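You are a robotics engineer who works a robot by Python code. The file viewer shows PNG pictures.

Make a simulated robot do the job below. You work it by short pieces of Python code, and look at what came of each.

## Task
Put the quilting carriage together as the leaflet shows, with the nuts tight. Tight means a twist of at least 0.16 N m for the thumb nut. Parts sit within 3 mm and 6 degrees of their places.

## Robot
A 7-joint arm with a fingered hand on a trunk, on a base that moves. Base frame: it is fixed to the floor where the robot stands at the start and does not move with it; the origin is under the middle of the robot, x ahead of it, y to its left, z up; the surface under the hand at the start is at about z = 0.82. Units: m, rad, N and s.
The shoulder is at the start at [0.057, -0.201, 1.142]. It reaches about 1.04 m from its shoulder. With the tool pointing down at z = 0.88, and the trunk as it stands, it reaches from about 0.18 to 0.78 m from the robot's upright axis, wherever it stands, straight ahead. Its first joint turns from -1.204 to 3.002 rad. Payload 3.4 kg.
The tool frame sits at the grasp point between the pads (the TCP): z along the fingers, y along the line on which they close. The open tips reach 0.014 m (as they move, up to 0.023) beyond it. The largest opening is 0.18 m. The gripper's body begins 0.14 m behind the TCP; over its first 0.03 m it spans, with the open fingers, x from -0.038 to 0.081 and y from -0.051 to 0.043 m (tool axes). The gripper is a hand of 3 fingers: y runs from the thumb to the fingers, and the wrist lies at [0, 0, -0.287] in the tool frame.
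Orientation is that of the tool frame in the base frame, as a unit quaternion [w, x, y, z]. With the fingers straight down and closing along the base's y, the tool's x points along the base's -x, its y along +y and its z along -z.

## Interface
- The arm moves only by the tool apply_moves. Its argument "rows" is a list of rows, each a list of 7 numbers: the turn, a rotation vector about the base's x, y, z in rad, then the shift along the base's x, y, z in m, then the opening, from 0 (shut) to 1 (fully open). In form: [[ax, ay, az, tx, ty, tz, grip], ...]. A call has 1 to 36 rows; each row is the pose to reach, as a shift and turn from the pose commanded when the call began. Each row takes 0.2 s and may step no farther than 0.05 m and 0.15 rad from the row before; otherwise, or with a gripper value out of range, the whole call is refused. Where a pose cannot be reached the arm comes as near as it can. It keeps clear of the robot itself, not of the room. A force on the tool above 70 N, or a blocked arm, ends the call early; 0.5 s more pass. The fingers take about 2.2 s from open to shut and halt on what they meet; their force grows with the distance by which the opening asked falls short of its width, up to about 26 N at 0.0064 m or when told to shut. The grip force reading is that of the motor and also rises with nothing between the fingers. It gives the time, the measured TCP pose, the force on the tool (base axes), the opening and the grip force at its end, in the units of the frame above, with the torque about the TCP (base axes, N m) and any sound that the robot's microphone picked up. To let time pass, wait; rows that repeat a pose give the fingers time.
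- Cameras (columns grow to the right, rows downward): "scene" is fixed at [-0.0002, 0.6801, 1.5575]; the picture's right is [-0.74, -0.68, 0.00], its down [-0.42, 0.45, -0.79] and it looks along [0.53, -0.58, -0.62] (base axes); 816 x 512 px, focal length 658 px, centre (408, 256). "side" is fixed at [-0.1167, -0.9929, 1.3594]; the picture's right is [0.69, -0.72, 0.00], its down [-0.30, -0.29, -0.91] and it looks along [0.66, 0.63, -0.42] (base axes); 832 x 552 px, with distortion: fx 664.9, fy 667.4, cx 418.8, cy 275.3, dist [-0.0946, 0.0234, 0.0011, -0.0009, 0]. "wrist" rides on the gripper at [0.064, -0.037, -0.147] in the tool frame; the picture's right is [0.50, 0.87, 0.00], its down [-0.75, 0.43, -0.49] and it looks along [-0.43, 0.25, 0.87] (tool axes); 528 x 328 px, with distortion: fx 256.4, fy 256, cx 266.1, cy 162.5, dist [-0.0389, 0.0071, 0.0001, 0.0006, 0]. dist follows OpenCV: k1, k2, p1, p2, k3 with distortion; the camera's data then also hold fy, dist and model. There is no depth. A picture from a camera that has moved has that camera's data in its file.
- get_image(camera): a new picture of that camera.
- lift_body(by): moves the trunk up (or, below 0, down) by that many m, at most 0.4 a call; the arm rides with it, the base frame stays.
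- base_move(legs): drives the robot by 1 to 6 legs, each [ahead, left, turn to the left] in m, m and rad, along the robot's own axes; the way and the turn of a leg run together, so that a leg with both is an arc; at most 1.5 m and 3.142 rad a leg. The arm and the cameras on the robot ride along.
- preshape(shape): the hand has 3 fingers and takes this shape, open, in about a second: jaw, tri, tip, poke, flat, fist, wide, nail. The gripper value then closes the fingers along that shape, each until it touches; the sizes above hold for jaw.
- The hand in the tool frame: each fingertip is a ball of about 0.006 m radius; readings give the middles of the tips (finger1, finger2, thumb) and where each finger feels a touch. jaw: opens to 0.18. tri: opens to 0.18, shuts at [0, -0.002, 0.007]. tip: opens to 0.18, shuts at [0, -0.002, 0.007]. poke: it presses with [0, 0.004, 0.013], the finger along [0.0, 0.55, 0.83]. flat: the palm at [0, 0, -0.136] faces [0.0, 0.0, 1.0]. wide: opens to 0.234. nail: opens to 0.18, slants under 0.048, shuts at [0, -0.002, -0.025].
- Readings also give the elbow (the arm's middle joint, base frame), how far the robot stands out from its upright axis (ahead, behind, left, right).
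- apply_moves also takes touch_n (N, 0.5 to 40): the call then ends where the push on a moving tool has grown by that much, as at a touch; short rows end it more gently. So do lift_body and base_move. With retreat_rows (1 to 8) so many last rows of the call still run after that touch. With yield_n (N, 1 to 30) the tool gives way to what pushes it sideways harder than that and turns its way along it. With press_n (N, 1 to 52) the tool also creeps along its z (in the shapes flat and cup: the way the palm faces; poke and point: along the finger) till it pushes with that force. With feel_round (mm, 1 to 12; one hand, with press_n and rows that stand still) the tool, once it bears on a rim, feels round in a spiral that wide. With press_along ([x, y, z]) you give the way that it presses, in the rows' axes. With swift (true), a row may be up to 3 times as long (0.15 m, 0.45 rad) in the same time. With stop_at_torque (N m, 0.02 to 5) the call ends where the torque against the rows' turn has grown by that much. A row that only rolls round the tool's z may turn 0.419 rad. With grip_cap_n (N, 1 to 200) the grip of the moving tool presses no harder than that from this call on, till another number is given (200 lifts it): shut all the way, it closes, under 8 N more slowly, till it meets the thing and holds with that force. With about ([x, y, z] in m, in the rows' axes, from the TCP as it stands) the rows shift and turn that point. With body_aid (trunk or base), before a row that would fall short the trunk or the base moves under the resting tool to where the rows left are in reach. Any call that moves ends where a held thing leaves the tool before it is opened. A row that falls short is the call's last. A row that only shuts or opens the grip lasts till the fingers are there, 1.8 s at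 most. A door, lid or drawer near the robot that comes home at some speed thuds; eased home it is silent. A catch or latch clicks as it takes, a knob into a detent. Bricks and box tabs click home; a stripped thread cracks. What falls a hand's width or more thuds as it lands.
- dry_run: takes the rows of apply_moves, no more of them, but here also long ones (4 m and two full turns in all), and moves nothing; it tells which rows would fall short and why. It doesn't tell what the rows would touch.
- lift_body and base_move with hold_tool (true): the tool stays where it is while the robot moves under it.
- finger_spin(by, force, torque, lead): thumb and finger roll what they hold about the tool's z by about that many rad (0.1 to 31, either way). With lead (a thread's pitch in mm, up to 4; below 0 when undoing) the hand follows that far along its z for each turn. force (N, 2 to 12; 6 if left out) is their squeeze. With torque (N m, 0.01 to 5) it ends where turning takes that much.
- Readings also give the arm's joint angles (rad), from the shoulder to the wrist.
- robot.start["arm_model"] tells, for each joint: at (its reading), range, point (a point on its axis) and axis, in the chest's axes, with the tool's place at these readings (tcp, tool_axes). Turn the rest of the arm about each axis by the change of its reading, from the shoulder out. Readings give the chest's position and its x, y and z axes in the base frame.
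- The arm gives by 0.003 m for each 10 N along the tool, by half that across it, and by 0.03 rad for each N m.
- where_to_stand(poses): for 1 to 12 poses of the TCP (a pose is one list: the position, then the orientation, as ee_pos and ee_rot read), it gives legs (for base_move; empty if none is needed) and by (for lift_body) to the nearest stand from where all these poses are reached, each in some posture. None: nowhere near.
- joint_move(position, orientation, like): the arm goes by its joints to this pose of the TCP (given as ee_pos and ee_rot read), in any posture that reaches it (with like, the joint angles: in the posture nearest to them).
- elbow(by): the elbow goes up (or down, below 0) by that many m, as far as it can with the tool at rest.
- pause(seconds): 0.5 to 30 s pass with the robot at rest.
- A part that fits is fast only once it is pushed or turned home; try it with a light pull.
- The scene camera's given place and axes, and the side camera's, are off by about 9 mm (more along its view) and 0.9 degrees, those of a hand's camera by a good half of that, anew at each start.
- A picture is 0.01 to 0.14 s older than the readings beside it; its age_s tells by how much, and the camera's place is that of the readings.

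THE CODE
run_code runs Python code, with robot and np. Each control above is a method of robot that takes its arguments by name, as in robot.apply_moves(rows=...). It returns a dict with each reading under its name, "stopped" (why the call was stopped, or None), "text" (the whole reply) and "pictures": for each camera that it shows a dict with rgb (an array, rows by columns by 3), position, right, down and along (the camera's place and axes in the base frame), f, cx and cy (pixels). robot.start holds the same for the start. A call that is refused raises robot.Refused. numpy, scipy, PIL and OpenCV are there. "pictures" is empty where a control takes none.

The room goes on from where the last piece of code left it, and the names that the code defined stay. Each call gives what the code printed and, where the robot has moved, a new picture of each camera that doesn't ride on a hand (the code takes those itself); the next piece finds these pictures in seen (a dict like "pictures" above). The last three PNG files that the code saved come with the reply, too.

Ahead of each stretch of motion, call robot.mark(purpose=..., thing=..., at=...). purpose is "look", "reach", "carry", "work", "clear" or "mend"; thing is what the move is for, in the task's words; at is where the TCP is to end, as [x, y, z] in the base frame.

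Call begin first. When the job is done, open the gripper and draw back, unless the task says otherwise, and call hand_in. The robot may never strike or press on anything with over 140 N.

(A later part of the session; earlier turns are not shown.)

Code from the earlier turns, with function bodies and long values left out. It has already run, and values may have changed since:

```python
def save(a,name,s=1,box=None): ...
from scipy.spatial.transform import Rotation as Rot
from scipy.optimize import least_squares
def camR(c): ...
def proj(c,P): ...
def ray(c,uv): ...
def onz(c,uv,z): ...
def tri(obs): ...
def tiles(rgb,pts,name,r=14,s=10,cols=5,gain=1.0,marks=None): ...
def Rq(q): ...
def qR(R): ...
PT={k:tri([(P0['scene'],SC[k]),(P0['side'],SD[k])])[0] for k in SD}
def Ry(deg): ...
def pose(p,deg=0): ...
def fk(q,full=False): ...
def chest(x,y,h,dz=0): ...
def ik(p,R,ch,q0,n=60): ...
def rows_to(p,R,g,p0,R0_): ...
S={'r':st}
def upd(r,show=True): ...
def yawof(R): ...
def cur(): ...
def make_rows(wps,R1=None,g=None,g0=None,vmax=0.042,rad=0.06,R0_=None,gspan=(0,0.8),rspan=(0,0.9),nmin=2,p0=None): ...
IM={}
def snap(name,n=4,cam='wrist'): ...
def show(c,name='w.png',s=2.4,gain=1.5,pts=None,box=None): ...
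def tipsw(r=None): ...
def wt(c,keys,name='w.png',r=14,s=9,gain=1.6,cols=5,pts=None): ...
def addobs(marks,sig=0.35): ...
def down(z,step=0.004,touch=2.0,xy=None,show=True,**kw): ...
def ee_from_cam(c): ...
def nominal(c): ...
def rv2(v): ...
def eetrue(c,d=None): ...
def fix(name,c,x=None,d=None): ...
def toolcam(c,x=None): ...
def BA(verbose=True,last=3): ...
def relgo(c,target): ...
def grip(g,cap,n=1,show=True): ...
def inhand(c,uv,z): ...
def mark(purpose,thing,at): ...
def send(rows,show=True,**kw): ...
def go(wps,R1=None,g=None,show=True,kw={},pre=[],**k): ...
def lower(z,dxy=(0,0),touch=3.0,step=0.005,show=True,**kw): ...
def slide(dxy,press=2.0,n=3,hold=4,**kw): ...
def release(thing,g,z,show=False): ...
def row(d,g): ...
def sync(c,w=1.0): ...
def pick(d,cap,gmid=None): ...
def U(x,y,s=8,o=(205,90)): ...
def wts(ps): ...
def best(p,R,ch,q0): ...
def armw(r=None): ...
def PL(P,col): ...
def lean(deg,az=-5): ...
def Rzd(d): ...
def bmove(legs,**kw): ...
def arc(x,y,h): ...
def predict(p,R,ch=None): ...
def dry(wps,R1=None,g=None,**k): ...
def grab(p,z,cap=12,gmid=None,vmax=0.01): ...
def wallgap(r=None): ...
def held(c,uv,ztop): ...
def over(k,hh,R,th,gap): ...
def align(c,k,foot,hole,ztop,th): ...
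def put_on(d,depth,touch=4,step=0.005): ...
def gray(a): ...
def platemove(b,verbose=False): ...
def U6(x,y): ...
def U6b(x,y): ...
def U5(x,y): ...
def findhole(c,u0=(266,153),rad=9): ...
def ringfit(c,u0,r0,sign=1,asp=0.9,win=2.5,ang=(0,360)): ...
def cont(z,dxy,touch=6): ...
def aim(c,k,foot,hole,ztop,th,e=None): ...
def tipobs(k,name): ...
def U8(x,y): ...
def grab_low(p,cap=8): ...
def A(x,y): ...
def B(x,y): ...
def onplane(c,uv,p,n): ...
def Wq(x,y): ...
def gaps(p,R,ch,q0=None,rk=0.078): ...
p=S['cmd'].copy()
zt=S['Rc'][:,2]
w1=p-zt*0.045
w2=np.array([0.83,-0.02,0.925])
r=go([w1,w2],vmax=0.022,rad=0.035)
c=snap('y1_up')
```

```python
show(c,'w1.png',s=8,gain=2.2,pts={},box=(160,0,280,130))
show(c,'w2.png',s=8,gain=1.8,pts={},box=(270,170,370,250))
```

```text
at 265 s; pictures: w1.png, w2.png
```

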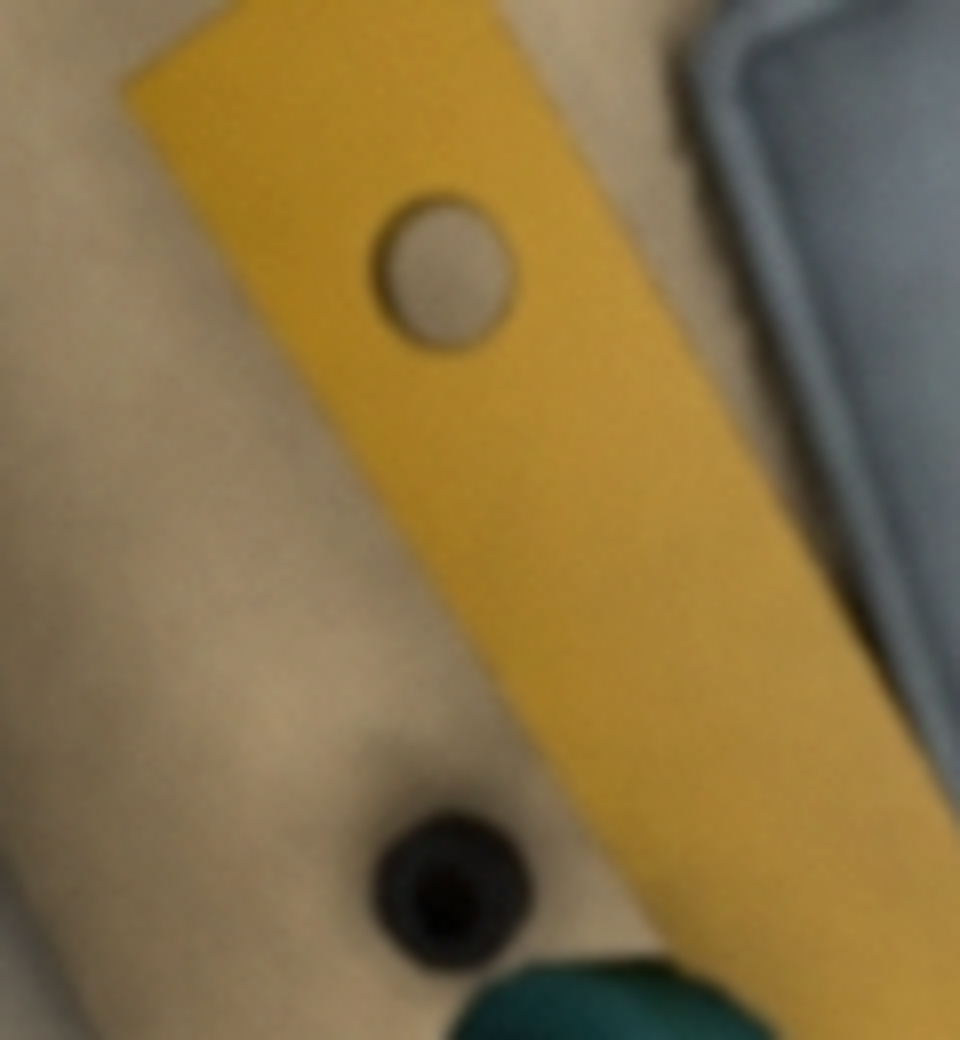

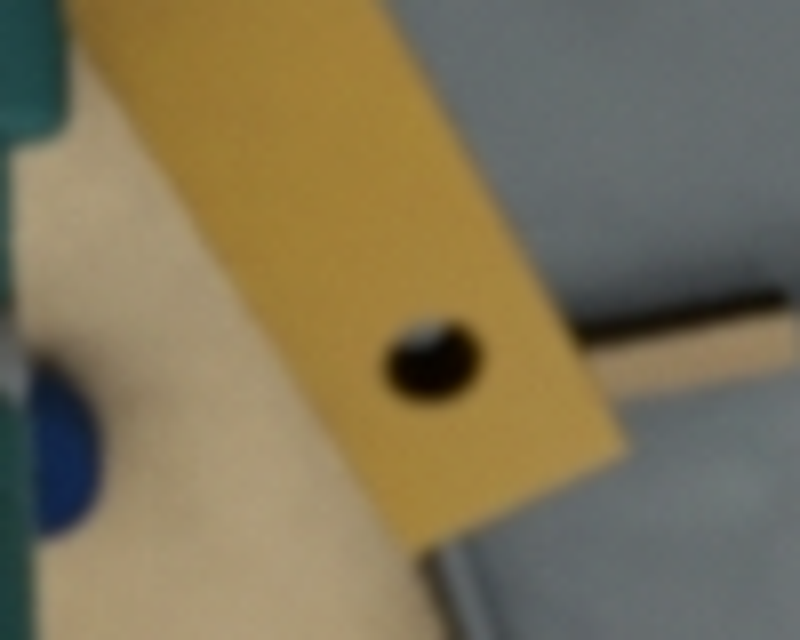

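```python
def barfit(c,obs,L=None,W=None,x0=None,pr=True):
    """obs: dict name->uv; A near hole, B far hole, corners Al,Ar,Bl,Br (l = picture's left); edges el*, er*; pose in the tool frame"""
    tc=toolcam(c)
    def model(x):
        R=rv2(x[3:6])@Rzd(-60);a,n,u=R.T;l,w=x[6],x[7];C=x[:3]
        return {'A':C+0.07*a,'B':C-0.07*a,'Al':C+l/2*a-w/2*n,'Ar':C+l/2*a+w/2*n,'Bl':C-l/2*a-w/2*n,'Br':C-l/2*a+w/2*n},R
    def res(x):
        m,R=model(x);o=[]
        for k,uv in obs.items():
            if k in m: o+=list((proj(tc,m[k])[0]-uv)/(0.25 if k in'AB' else 0.4))
            else:
                s=k[1];P=m['A'+s][None]*np.linspace(0,1,200)[:,None]+m['B'+s][None]*np.linspace(1,0,200)[:,None];q=proj(tc,P);j=min(np.linalg.norm(q-uv,axis=1).argmin(),198);t=q[j+1]-q[j];t/=np.linalg.norm(t);o.append((t[0]*(uv[1]-q[j][1])-t[1]*(uv[0]-q[j][0]))/0.4)
        o+=[(x[6]-(L or 0.18))/(0.0002 if L else 0.01),(x[7]-(W or 0.0235))/(0.0002 if W else 0.003)]
        return np.array(o)
    s=least_squares(res,x0 if x0 is not None else [0.007,0.004,0,0,0,0,0.18,0.0235],x_scale=[1e-3]*3+[1e-2]*3+[1e-3]*2);m,R=model(s.x)
    sd=np.sqrt(np.diag(np.linalg.inv(s.jac.T@s.jac)))
    if pr: print('C',(s.x[:3]*1000).round(1),'a',R[:,0].round(4),'down',R[:,2].round(4),'L,W',(s.x[6:]*1000).round(1),'res',s.fun.round(1),'sd',(sd*1000).round(1))
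    return s.x[:3],R,m
P8=lambda x,y,b:(b[0]+x/8,b[1]+y/8)
b1=(160,0);b2=(270,170)
obs={'A':P8(443,272,b1),'B':P8(433,360,b2),'Al':P8(121,91,b1),'Bl':P8(413,556,b2),'Br':P8(632,450,b2),'er1':P8(497,0,b1),'er2':P8(835,590,b1),'el1':P8(560,790,b1)}
C,Rbar,m=barfit(c,obs)
pe,Re=eetrue(c);print('axis in world',Re@Rbar[:,0],'down in world',Re@Rbar[:,2])
cf=fix('wrist',c);k4=onz(cf,P8(447,903,b1),0.8293);print('K4',k4)
PT['K4']=k4
show(seen['scene']|{'cam':'scene'},'s1.png',s=8,gain=1.2,pts={'K4':k4},box=(290,170,390,230))
```

```text
C [11.5  2.9  1.7] a [ 0.4879 -0.8697  0.0744] down [-0.1153  0.0202  0.9931] L,W [179.7  24.2] res [ 0.3  0.1  0.6  0.1 -0.7  0.1 -1.7  0.5  0.7 -0.6  0.1  1.  -1.6 -0.   0.2] sd [ 0.1  0.2  0.6 13.5 22.9  1.8  0.5  0.2]
axis in world [ 0.10395545 -0.99452785  0.01037383] down in world [ 0.19699529  0.01036548 -0.98034964]
K4 [ 0.89204194 -0.03950941  0.8293    ]
at 265 s; pictures: s1.png
```

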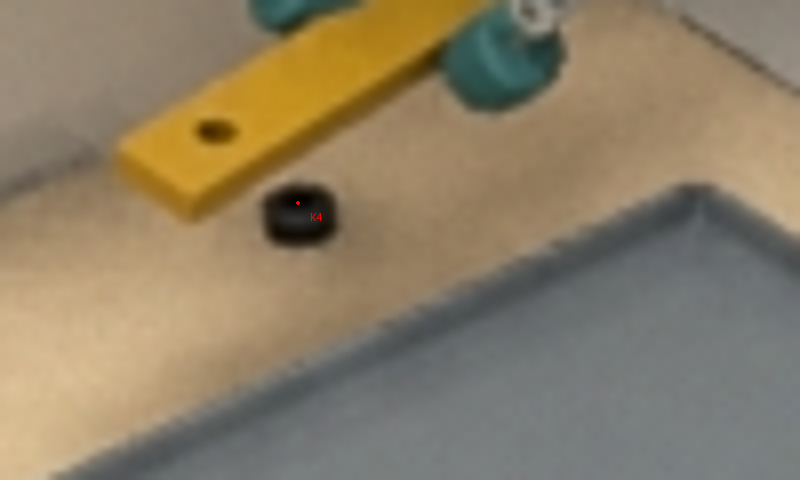

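```python
def barR(az):
    a=np.array([np.cos(np.radians(az)),np.sin(np.radians(az)),0]);u=np.array([0,0,-1.]);return np.c_[a,np.cross(u,a),u]
Rbar1=Rbar.copy();C1=C.copy()
Rt=barR(-84)@Rbar1.T
print(yawof(Rt),Rt[:,2])
tp=np.array([0.53,-0.235,0.8312])-Rt@C1;print(tp)
tips=np.array(S['r']['fingertips']);print('tip bottoms',(tp+tips@Rt.T)[:,2]-0.006)
wps=[[0.66,-0.07,0.925],tp+[0,0,0.065],tp+[0,0,0.012]]
print(predict(tp,Rt));dry(wps,Rt)
mark('carry','yellow bar',tp)
r=go(wps,Rt,rad=0.08)
c=snap('y1_hover');show(c,'w.png',s=2.4,pts={})
```

```text
35.55419351872795 [-0.08213252 -0.08340907 -0.99312495]
[ 0.54115679 -0.23056946  0.83158734]
tip bottoms [0.82052849 0.8211152  0.82139406]
(array([ 0.99,  2.22, -1.43,  1.86, -1.33,  1.17,  1.3 ]), np.float64(0.0), array([ 0.28, -0.34,  1.29]), (0.3003, array([ 0.603, -0.31 ,  1.122])))
13 every row is in reach
t 268.6 p [ 0.5437 -0.2304  0.8462] yaw 35.7 tilt [-85.6 -86.2] F [0.0, 0.0, -0.7] M [-0.01, 0.03, 0.02] open 0.0253 gf 11.6 stopped None
    fingertips: [[0.0215, 0.0121, 0.0066], [-0.0062, -0.0026, 0.0035], [-0.0004, -0.011, 0.0044]]
    touch: [[0.0191, 0.0102, 0.0073], [-0.0037, -0.0013, 0.0037], [0.002, -0.0084, 0.0049]]
    joint angles: [1.225, 2.218, -1.454, 1.866, -1.433, 1.358, 1.332]
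    joints allow a turn about the tool's z of: [1.745, -4.189]
    err [2.5 0.2 2.6]
at 269 s; pictures: scene, side, w.png
```

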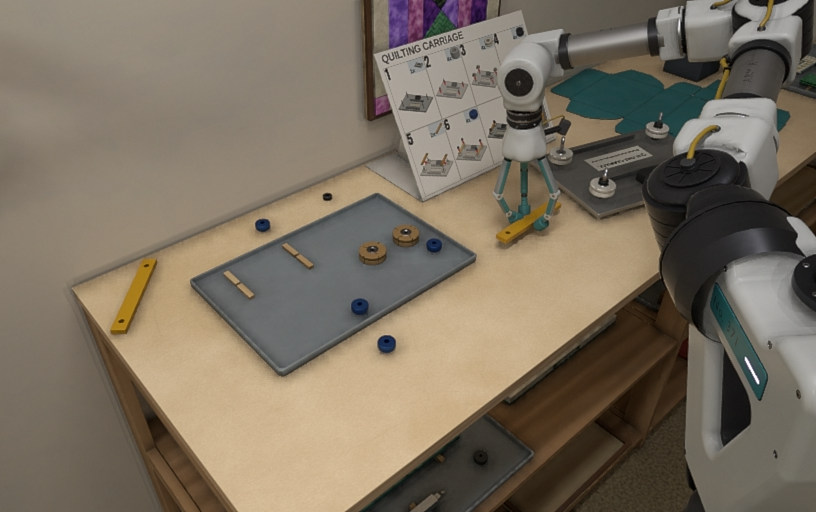

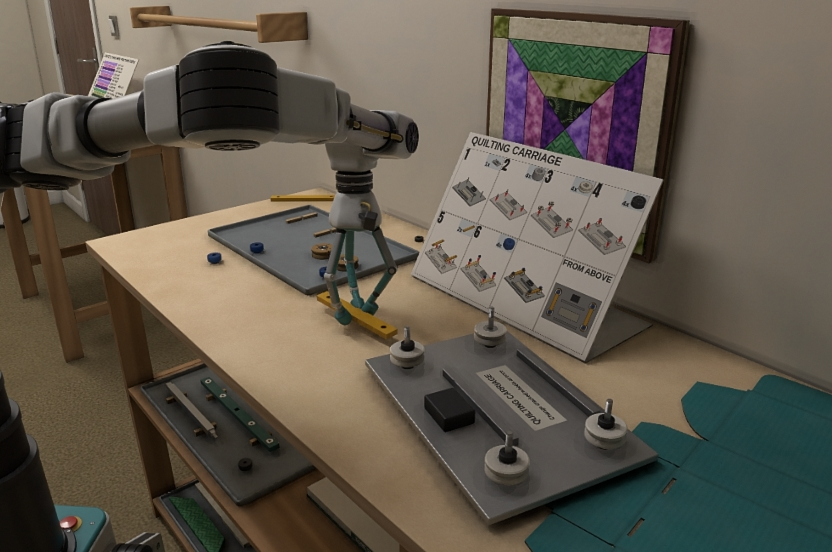

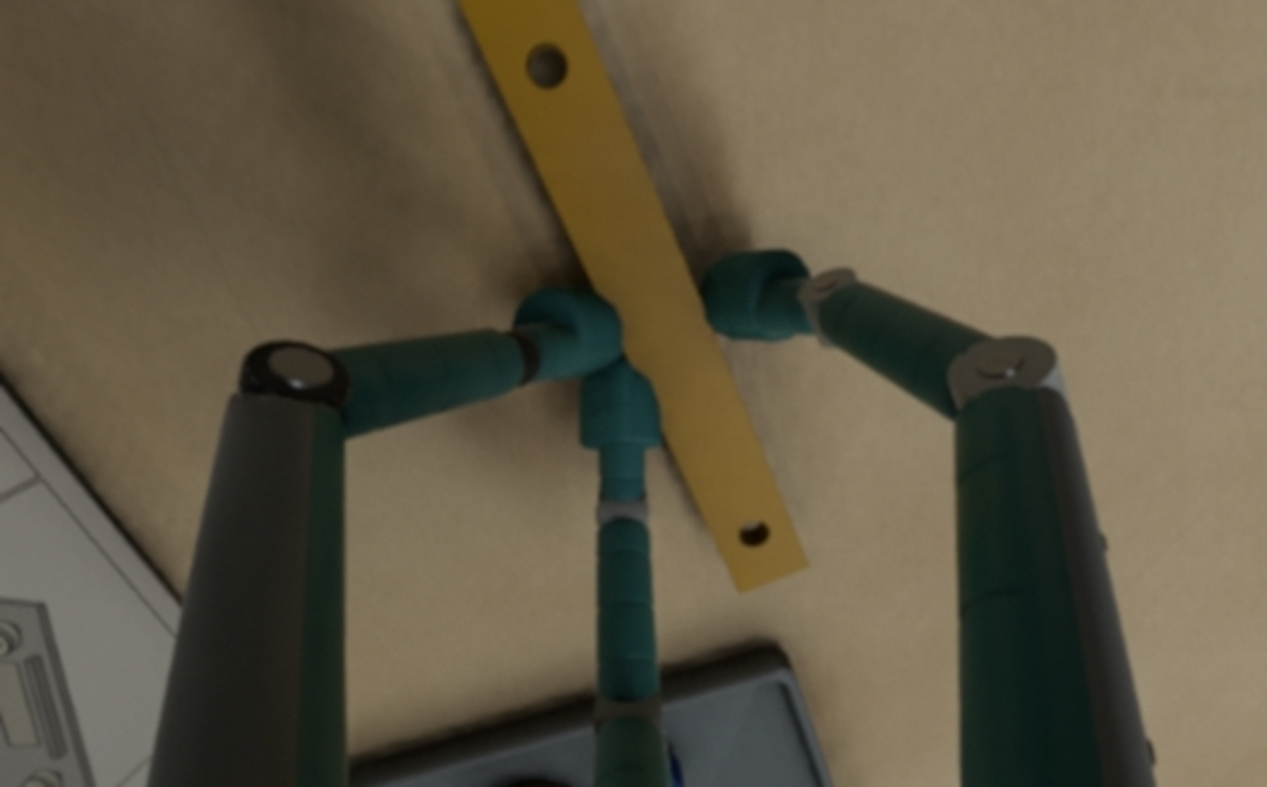

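```python
sync(c,0.7)
z0=S['cmd'][2];zs=[0.841,0.837,0.835,0.8335,0.832,0.8305,0.829]
r=send([row([0,0,z-z0],0) for z in zs],touch_n=2.0)
c=snap('y1_down');show(c,'w.png',s=2.4,pts={})
```

```text
t 270.4 p [ 0.5434 -0.2298  0.834 ] yaw 35.7 tilt [-85.6 -86.2] F [0.9, 0.6, -1.2] M [-0.05, 0.01, 0.0] open 0.0253 gf 12.1 stopped stopped in row 6: the force on the tool changed by as much as was asked; the commanded pose now lies on the row's line, as far along as the tool got
    fingertips: [[0.0201, 0.0126, 0.0073], [-0.0062, -0.0026, 0.0035], [-0.0004, -0.011, 0.0044]]
    touch: [[0.0177, 0.0118, 0.0072], [-0.003, -0.0008, 0.0035], [0.0025, -0.0083, 0.0037]]
    joint angles: [1.243, 2.203, -1.492, 1.864, -1.454, 1.337, 1.342]
    joints allow a turn about the tool's z of: [1.745, -4.189]
    stopped in row 6: the force on the tool changed by as much as was asked; the commanded pose now lies on the row's line, as far along as the tool got
    err [0.4 0.7 0. ]
at 270 s; pictures: scene, side, w.png
```

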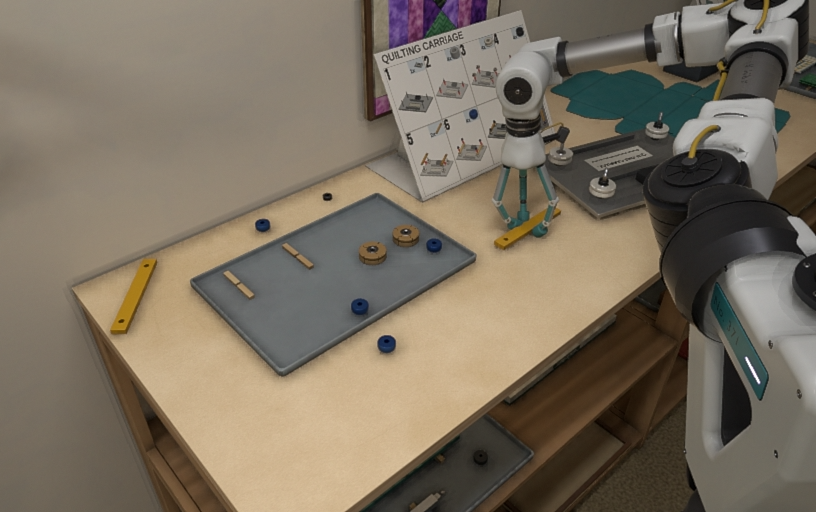

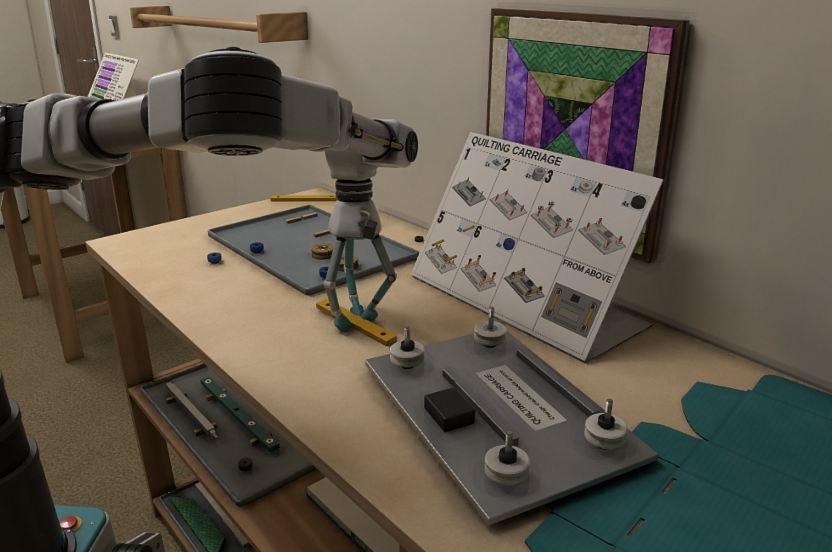

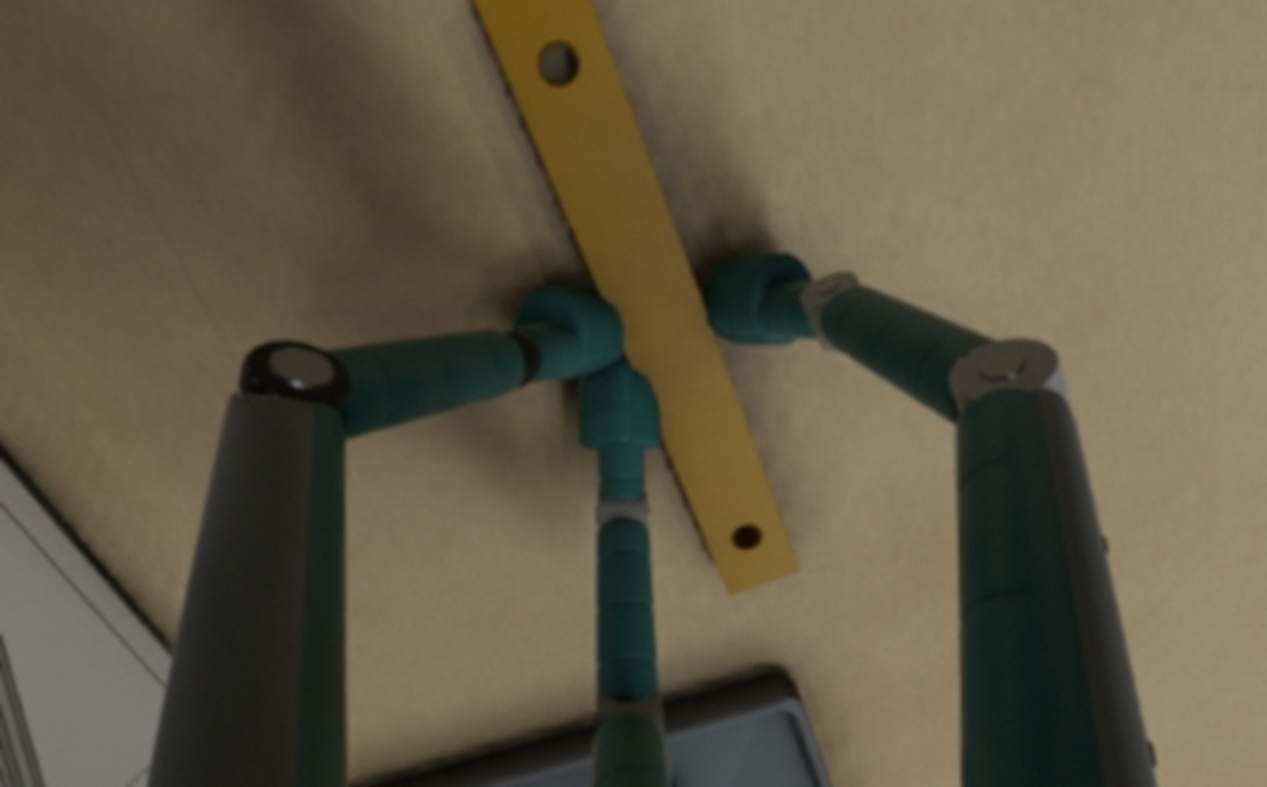

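```python
p=S['cmd'].copy()
RK=lean(3,-5)@Ry(25)
tk=PT['K4'].copy();tk[2]=0.868;tk[:2]-=(RK@[0,0,0.007])[:2]+ (RK[:2,2]*(0.868-0.835))
print(gaps(tk,RK,(np.array(S['r']['chest position']),np.array(S['r']['chest axes']).T),np.array([1.295, 1.169, -0.859, 0.789, -2.035, 1.613, 1.225])))
mark('clear','yellow bar',p+[0,0,0.05])
r=go([p+[0,0,0.05]],g=0.3,g0=0.3,vmax=0.03,nmin=3,pre=[row([0,0,0.0007],0.3)],show=True)
c=snap('y1_left');show(c,'w1.png',s=2.4,pts={})
mark('reach','black spacer',[0.892,-0.04,0.835])
wps=[[0.69,-0.05,0.93],[0.86,-0.035,0.92],tk]
dry(wps,RK,0.2)
r=go(wps,RK,0.2,rad=0.08,rspan=(0,0.7))
c=snap('k4_h');sync(c,0.7);show(c,'w.png',s=5,gain=2.2,pts={'K4':PT['K4']},box=(165,50,365,210));print(wallgap())
```

```text
('q', [1.51, 1.19, -1.2, 0.67, -1.8, 1.6, 1.32], 'e', np.float64(0.0), 'wall', 0.0172, 'leaf', np.float64(0.052), 'knuckle', np.float64(0.0276))
t 273.1 p [ 0.5424 -0.2301  0.8825] yaw 35.7 tilt [-81.2 -86.9] F [-0.1, 0.1, -0.1] M [-0.02, 0.01, 0.03] open 0.0545 gf 0.0 stopped None
    fingertips: [[0.0294, 0.0169, 0.0067], [-0.0294, 0.0173, 0.0081], [0.0001, -0.0331, 0.0073]]
    joint angles: [1.216, 2.248, -1.368, 1.869, -1.398, 1.433, 1.319]
    joints allow a turn about the tool's z of: [1.745, -4.189]
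    err [-0.6  0.4 -1.5]
14 every row is in reach
t 277.2 p [ 0.8897 -0.0388  0.8662] yaw 25.0 tilt [57.  -7.8] F [0.3, 0.4, -0.1] M [0.03, -0.01, -0.01] open 0.0355 gf 0.1 stopped None
    fingertips: [[0.0212, 0.0119, 0.0072], [-0.0205, 0.012, 0.0076], [0.0002, -0.0238, 0.0074]]
    joint angles: [1.339, 1.204, -0.881, 0.756, -1.948, 1.669, 1.346]
    joints allow a turn about the tool's z of: [1.571, -4.189]
    err [-0.3  0.5 -1.8]
(0.0167, array([ 0.897, -0.144,  1.155]))
at 277 s; pictures: scene, side, w1.png, w.png
```

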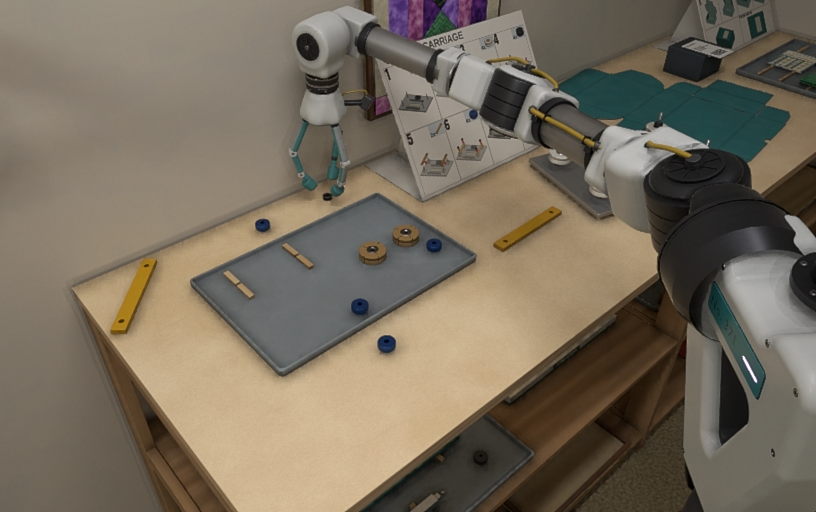

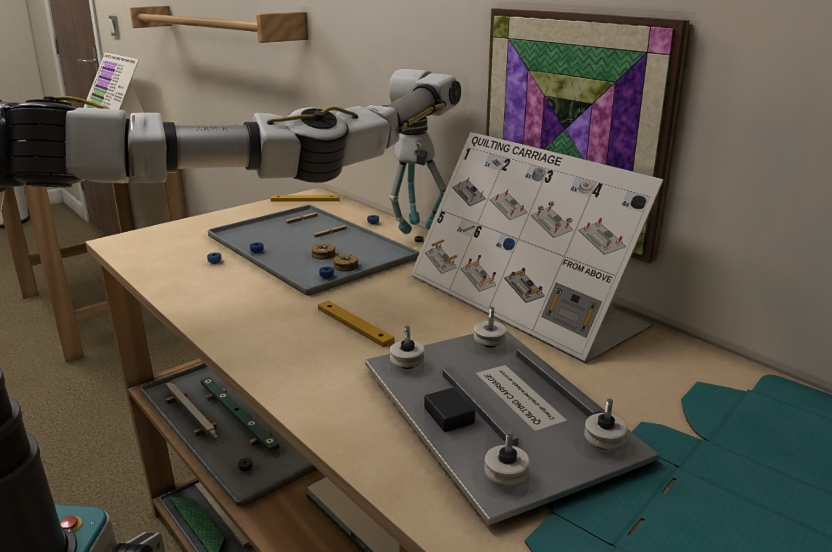

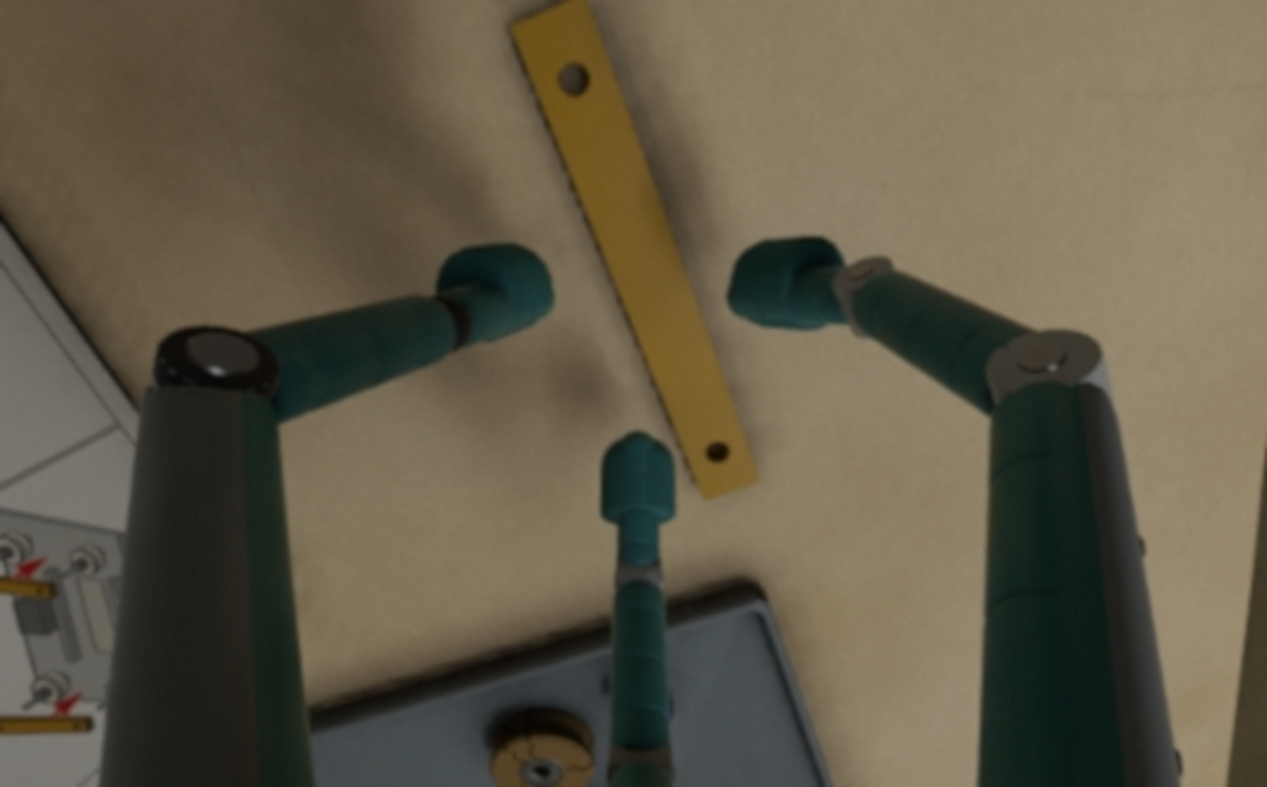

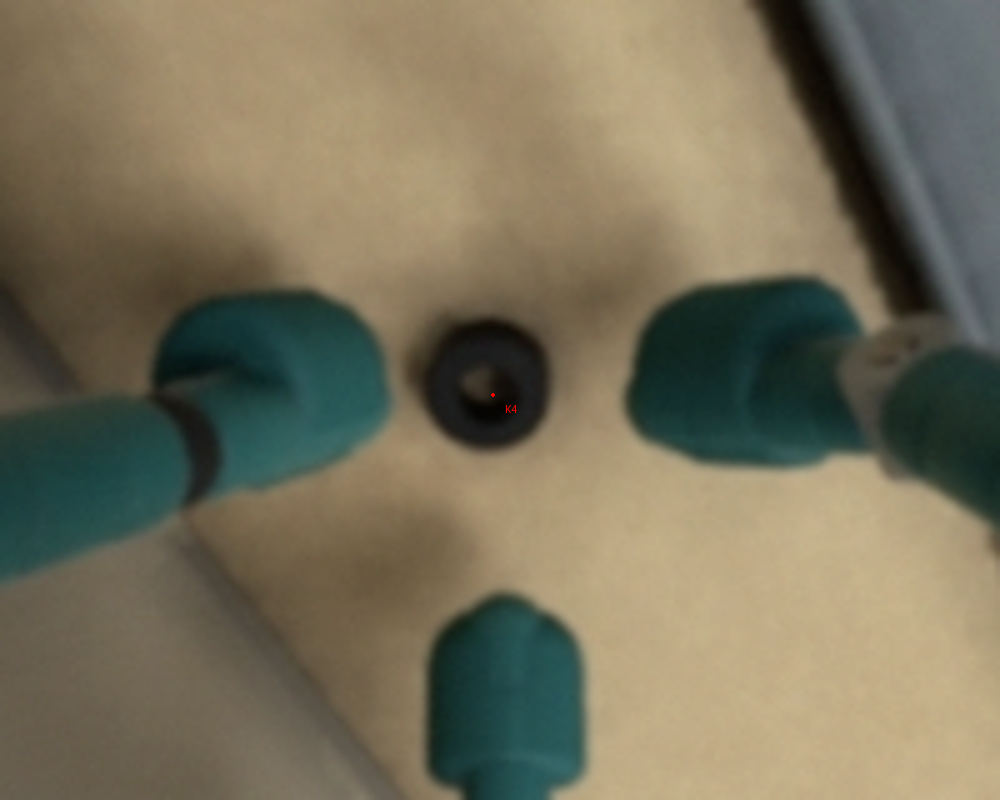

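```python
k4=onz(fix('wrist',c),(165+488/5,50+393/5),0.8293);print(k4,PT['K4']);PT['K4']=0.3*PT['K4']+0.7*k4
RK=lean(2.3,-5)@Ry(25)
t=PT['K4'].copy();t[2]=0.835
print(predict(t,RK),gaps(t,RK,(np.array(S['r']['chest position']),np.array(S['r']['chest axes']).T),np.array(S['r']['joint angles'])))
for k,v in IM.items():
    if k.lower().startswith('k'): print(k,v['ee'][0].round(4),v['tips'].tolist())
```

```text
[ 0.89244513 -0.04023994  0.8293    ] [ 0.89204194 -0.03950941  0.8293    ]
(array([ 1.44,  1.18, -1.19,  0.63, -1.77,  1.55,  1.3 ]), np.float64(0.0), array([ 0.54, -0.13,  1.12]), (0.0128, array([ 0.899, -0.147,  1.123]))) ('q', [1.44, 1.18, -1.19, 0.63, -1.77, 1.55, 1.3], 'e', np.float64(0.0), 'wall', 0.0128, 'leaf', np.float64(0.028), 'knuckle', np.float64(0.0244))
k4_h [ 0.8897 -0.0388  0.8662] [[0.0212, 0.0119, 0.0072], [-0.0205, 0.012, 0.0076], [0.0002, -0.0238, 0.0074]]
at 277 s; pictures: none, as the robot has not moved
```

```python
def grab_low2(p,R1,g,zsurf=0.8212,cap=8,shut=True):
    t=np.array([p[0],p[1],0.0]);t[:2]-=(R1@[0,0,0.007])[:2];d=t-S['cmd'];z0=S['cmd'][2];b=zsurf-0.8212
    zs=list(np.arange(z0-0.004,0.8395+b,-0.005))+[k+b for k in[0.8385,0.837,0.836,0.835,0.834,0.833,0.832]]
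    rv=Rot.from_matrix(R1@S['Rc'].T).as_rotvec();g0=S['g'];rows=[]
    for i,z in enumerate(zs):
        f=min(1,(i+1)/3);rows.append([float(x) for x in list(rv*f)+[d[0]*f,d[1]*f,z-z0,g0+(g-g0)*f]])
    send(rows,touch_n=1.5);S['Rc']=R1
    if cur()[0][2]>0.8378+b: print('stopped high');return False
    if shut: send([row([0,0,0],0)],grip_cap_n=cap)
    return True
mark('reach','black spacer',t)
ok=grab_low2(PT['K4'],RK,0.175)
c=snap('k4_g');show(c,'w.png',s=8,gain=2.2,pts={'K4':PT['K4']},box=(205,85,325,190));print(wallgap())
```

```text
t 279.9 p [ 0.8929 -0.0391  0.8348] yaw 25.2 tilt [38.6 -7.8] F [0.0, 0.9, 1.6] M [-0.01, 0.03, -0.01] open 0.0312 gf 0.0 stopped stopped in row 11: the force on the tool changed by as much as was asked; the commanded pose now lies on the row's line, as far along as the tool got
    fingertips: [[0.0189, 0.0105, 0.0066], [-0.0191, 0.0108, 0.0067], [0.0006, -0.0219, 0.0071]]
    touch: [[0.0191, 0.0122, 0.0148], -, -]
    joint angles: [1.304, 1.175, -0.885, 0.689, -1.939, 1.623, 1.314]
    joints allow a turn about the tool's z of: [1.745, -4.189]
    stopped in row 11: the force on the tool changed by as much as was asked; the commanded pose now lies on the row's line, as far along as the tool got
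    err [0.9 0.9 0. ]
t 281.0 p [ 0.8929 -0.0393  0.8344] yaw 25.2 tilt [38.6 -7.8] F [0.5, 0.1, 0.9] M [0.0, -0.01, 0.01] open 0.0157 gf 7.9 stopped None
    mean force: [-0.12, 0.28, 1.03]
    fingertips: [[0.0127, 0.0079, 0.0067], [-0.0123, 0.0067, 0.007], [0.0002, -0.0129, 0.0068]]
    touch: [[0.009, 0.0062, 0.0073], [-0.0084, 0.005, 0.0063], [-0.0001, -0.0086, 0.0074]]
    joint angles: [1.304, 1.175, -0.885, 0.689, -1.939, 1.621, 1.314]
    joints allow a turn about the tool's z of: [1.745, -4.189]
    err [ 0.9  0.7 -0.4]
(0.0109, array([ 0.902, -0.145,  1.123]))
at 281 s; pictures: scene, side, w.png
```

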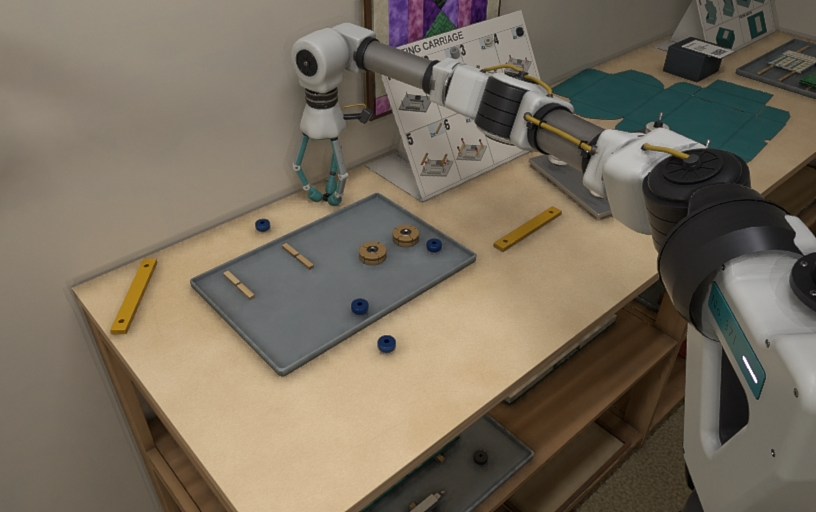

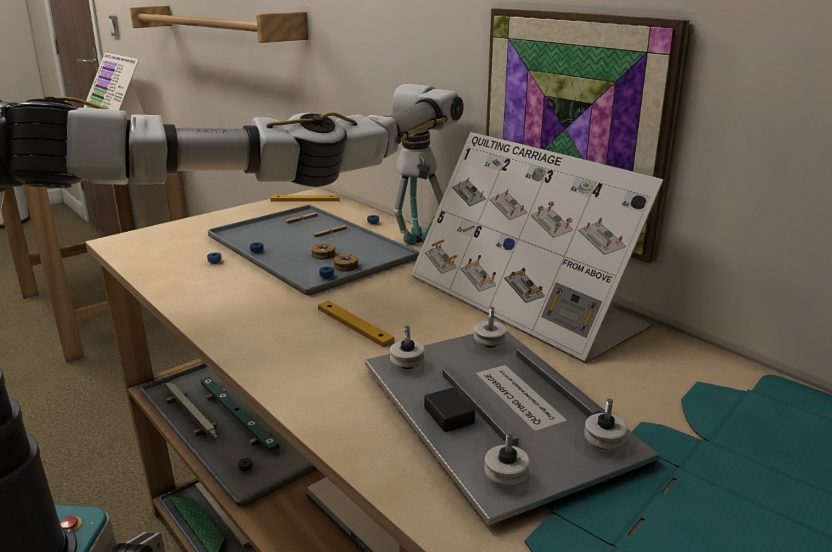

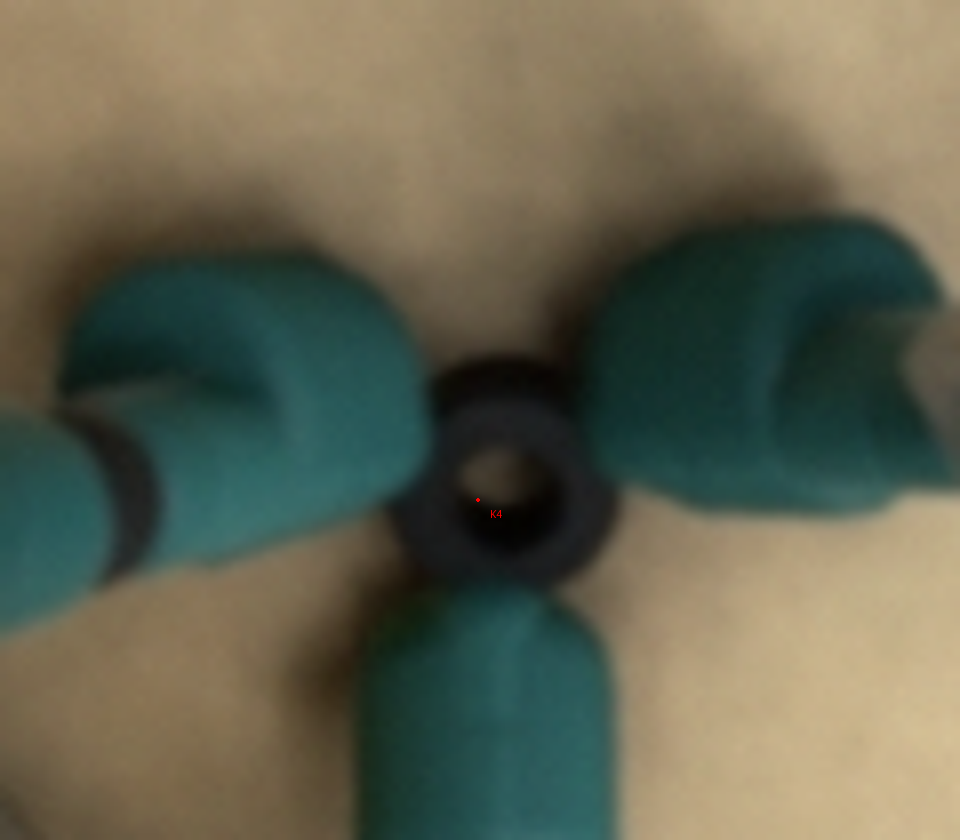

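```python
hh=held(c,U8(505,497),0.8293);sync(c,0.5)
p=S['cmd'].copy();t=over('T1',hh,RK,0.008,0.006);print(t,predict(t,RK))
wps=[p+[-0.004,0,0.05],[0.80,-0.04,0.93],[0.63,-0.10,0.96],[0.60,-0.40,0.96],t+[0,0,0.025],t]
dry(wps,RK,rad=0.08)
mark('carry','black spacer',[t[0],t[1],0.883])
r=go(wps,RK,rad=0.08)
c=snap('k4_o');show(c,'w.png',s=8,gain=2.2,pts={'T1':PT['T1']},box=(205,85,325,190))
```

```text
in hand [1.6 1.2 4.7]
[ 0.61391899 -0.45943211  0.92299456] (array([ 1.07,  2.23, -1.53,  1.12, -1.02,  1.31,  0.7 ]), np.float64(0.0), array([ 0.27, -0.35,  1.27]), (0.2654, array([ 0.556, -0.558,  1.208])))
20 every row is in reach
t 286.3 p [ 0.6128 -0.4584  0.9224] yaw 25.0 tilt [40.1 -5.4] F [0.0, -0.7, 0.5] M [-0.01, 0.0, -0.03] open 0.0164 gf 8.0 stopped None
    fingertips: [[0.0127, 0.0079, 0.0067], [-0.0123, 0.0067, 0.007], [0.0001, -0.0119, 0.0053]]
    touch: [[0.0085, 0.0062, 0.007], [-0.0075, 0.0063, 0.0066], [-0.0004, -0.0091, 0.0061]]
    joint angles: [1.375, 2.217, -1.443, 1.122, -1.347, 1.496, 0.782]
    joints allow a turn about the tool's z of: [2.269, -3.665]
    err [-1.1  1.  -0.6]
at 286 s; pictures: scene, side, w.png
```

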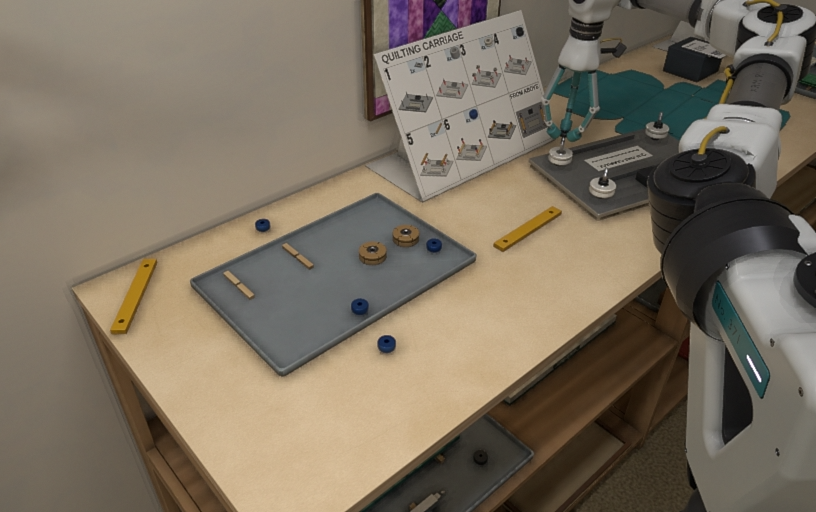

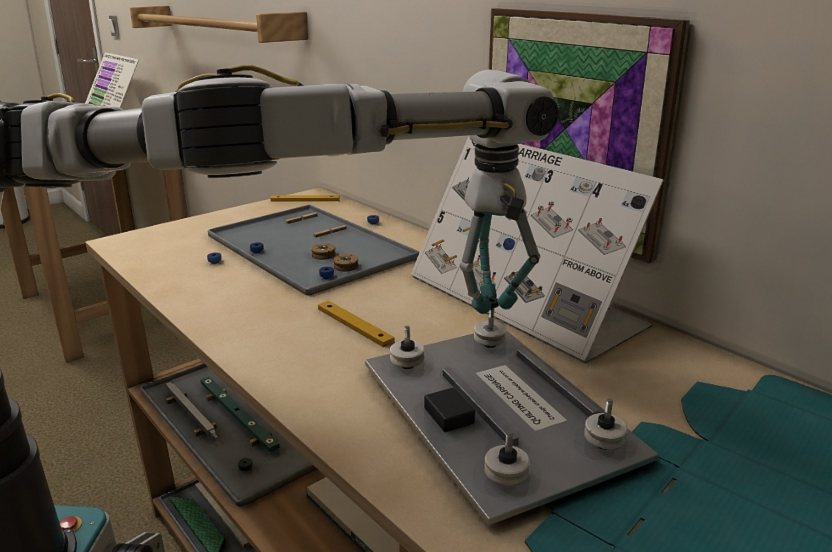

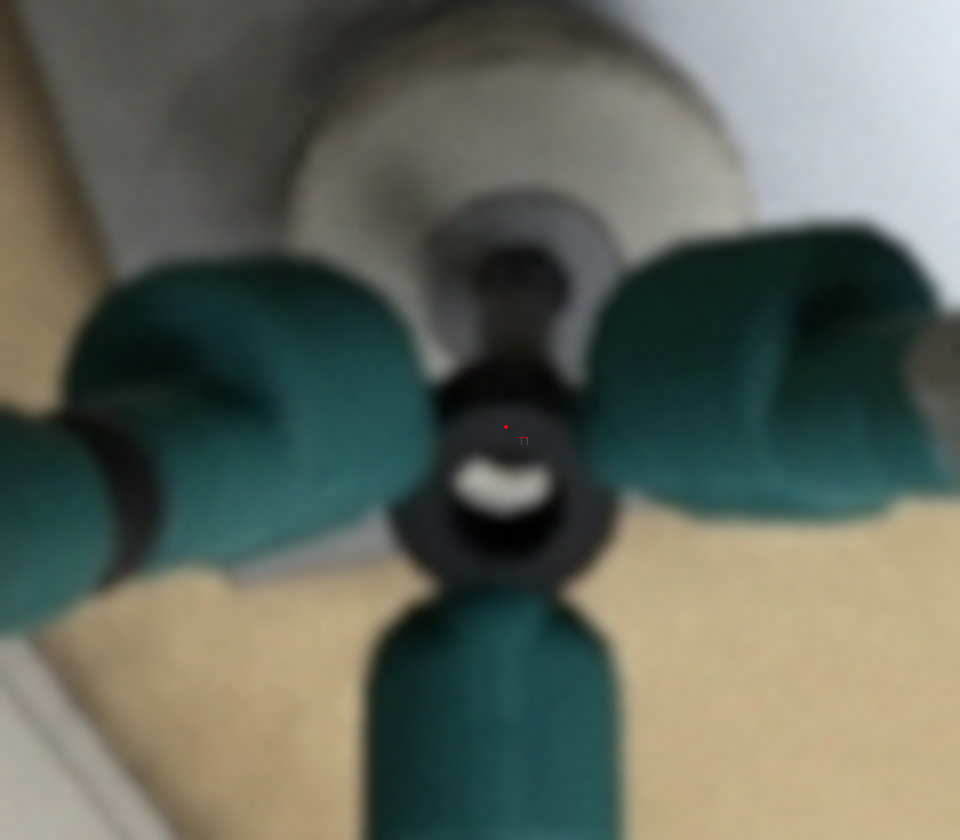

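```python
cf=fix('wrist',c)
print(((onz(cf,U8(507,435),0.9042)-PT['T1'])*1000).round(1),((onz(cf,U8(520,286),0.8695)-PT['T1'])*1000).round(1))
d=aim(c,'1',None,U8(504,502),hh[2],0.008,(U8(507,434),0.9042))
past=put_on(d,0.035,touch=3.5)
c=snap('k4_s');show(c,'w.png',s=8,gain=2.2,pts={'T1':PT['T1']},box=(205,85,325,190))
```

```text
[0.3 0.7 0. ] [ -0.3   0.9 -34.7]
inhand [1.1 1.4 4.7] ee-cmd [-0.2  0.  -0.6] needed [-0.1 -0.4 -5.4]
apply [-0.1 -0.1 -5.4]
t 289.1 p [ 0.6145 -0.4606  0.9001] yaw 25.0 tilt [40.1 -5.4] F [-1.7, -0.1, -0.7] M [-0.01, 0.02, -0.03] open 0.0175 gf 8.2 stopped stopped in row 12: the force on the tool changed by as much as was asked; the commanded pose now lies on the row's line, as far along as the tool got
    fingertips: [[0.0127, 0.0079, 0.0067], [-0.0123, 0.0067, 0.007], [0.0001, -0.012, 0.0054]]
    touch: [[0.0086, 0.0059, 0.0066], [-0.0077, 0.0044, 0.0067], [0.0004, -0.0088, 0.0059]]
    joint angles: [1.417, 2.208, -1.494, 1.127, -1.363, 1.468, 0.785]
    joints allow a turn about the tool's z of: [2.269, -3.665]
    stopped in row 12: the force on the tool changed by as much as was asked; the commanded pose now lies on the row's line, as far along as the tool got
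    err [ 0.6 -1.1  0. ]
   went past the tip by 16.9 of 35.0
at 289 s; pictures: scene, side, w.png
```

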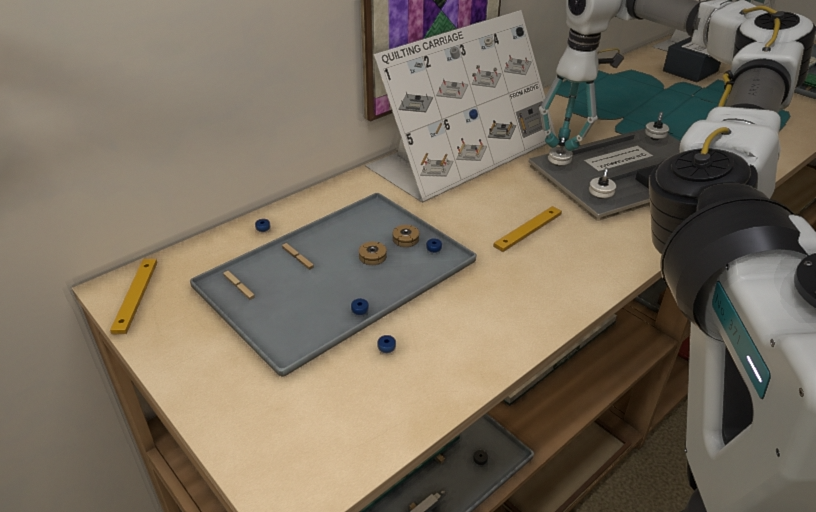

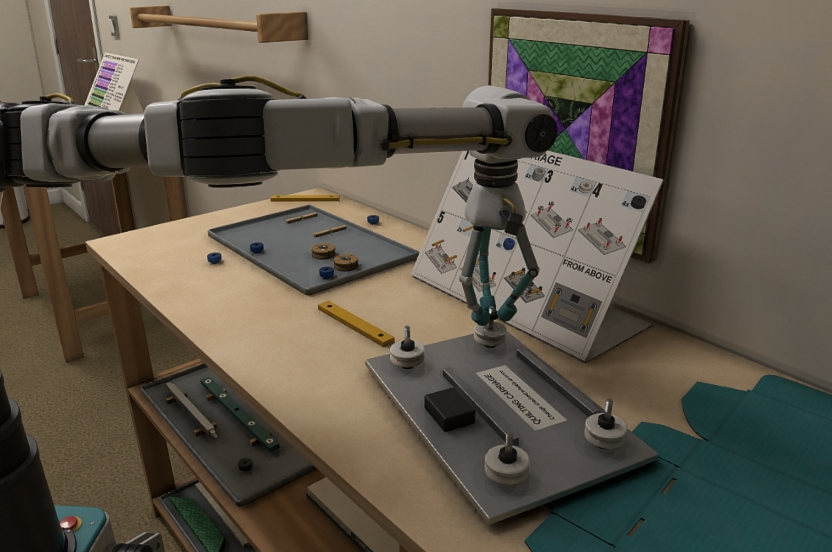

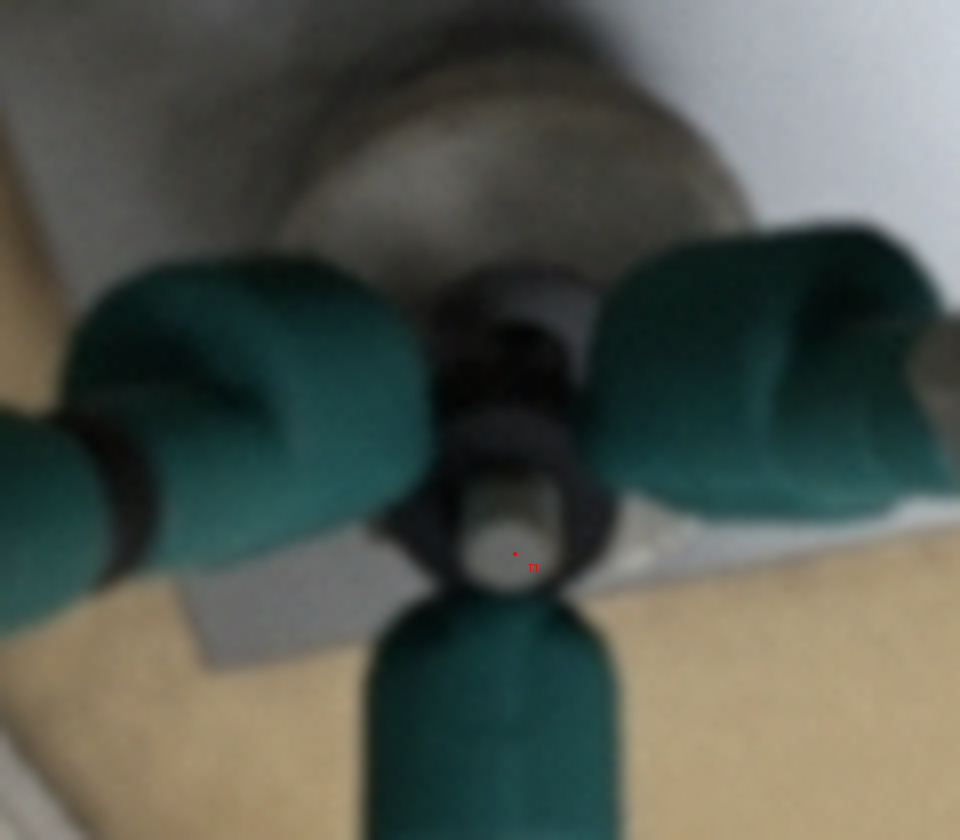

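```python
r=cont(0.880,(-0.0010,0.0007),touch=5)
c=snap('k4_s2');show(c,'w.png',s=8,gain=2.2,pts={'T1':PT['T1']},box=(205,85,325,190))
```

```text
t 291.6 p [ 0.6128 -0.4584  0.8824] yaw 25.0 tilt [40.1 -5.4] F [-0.6, 0.2, 2.5] M [0.0, 0.02, -0.03] open 0.0173 gf 7.4 stopped stopped in row 8: the force on the tool changed by as much as was asked; the commanded pose now lies on the row's line, as far along as the tool got
    fingertips: [[0.013, 0.0071, 0.0061], [-0.0108, 0.0067, 0.0068], [-0.001, -0.0129, 0.0071]]
    touch: [[0.0099, 0.0057, 0.0083], [-0.0078, 0.0053, 0.0071], [0.0002, -0.0087, 0.0073]]
    joint angles: [1.436, 2.208, -1.545, 1.14, -1.36, 1.429, 0.791]
    joints allow a turn about the tool's z of: [2.269, -3.665]
    stopped in row 8: the force on the tool changed by as much as was asked; the commanded pose now lies on the row's line, as far along as the tool got
    err [-0.1  0.4  0. ]
at 292 s; pictures: scene, side, w.png
```

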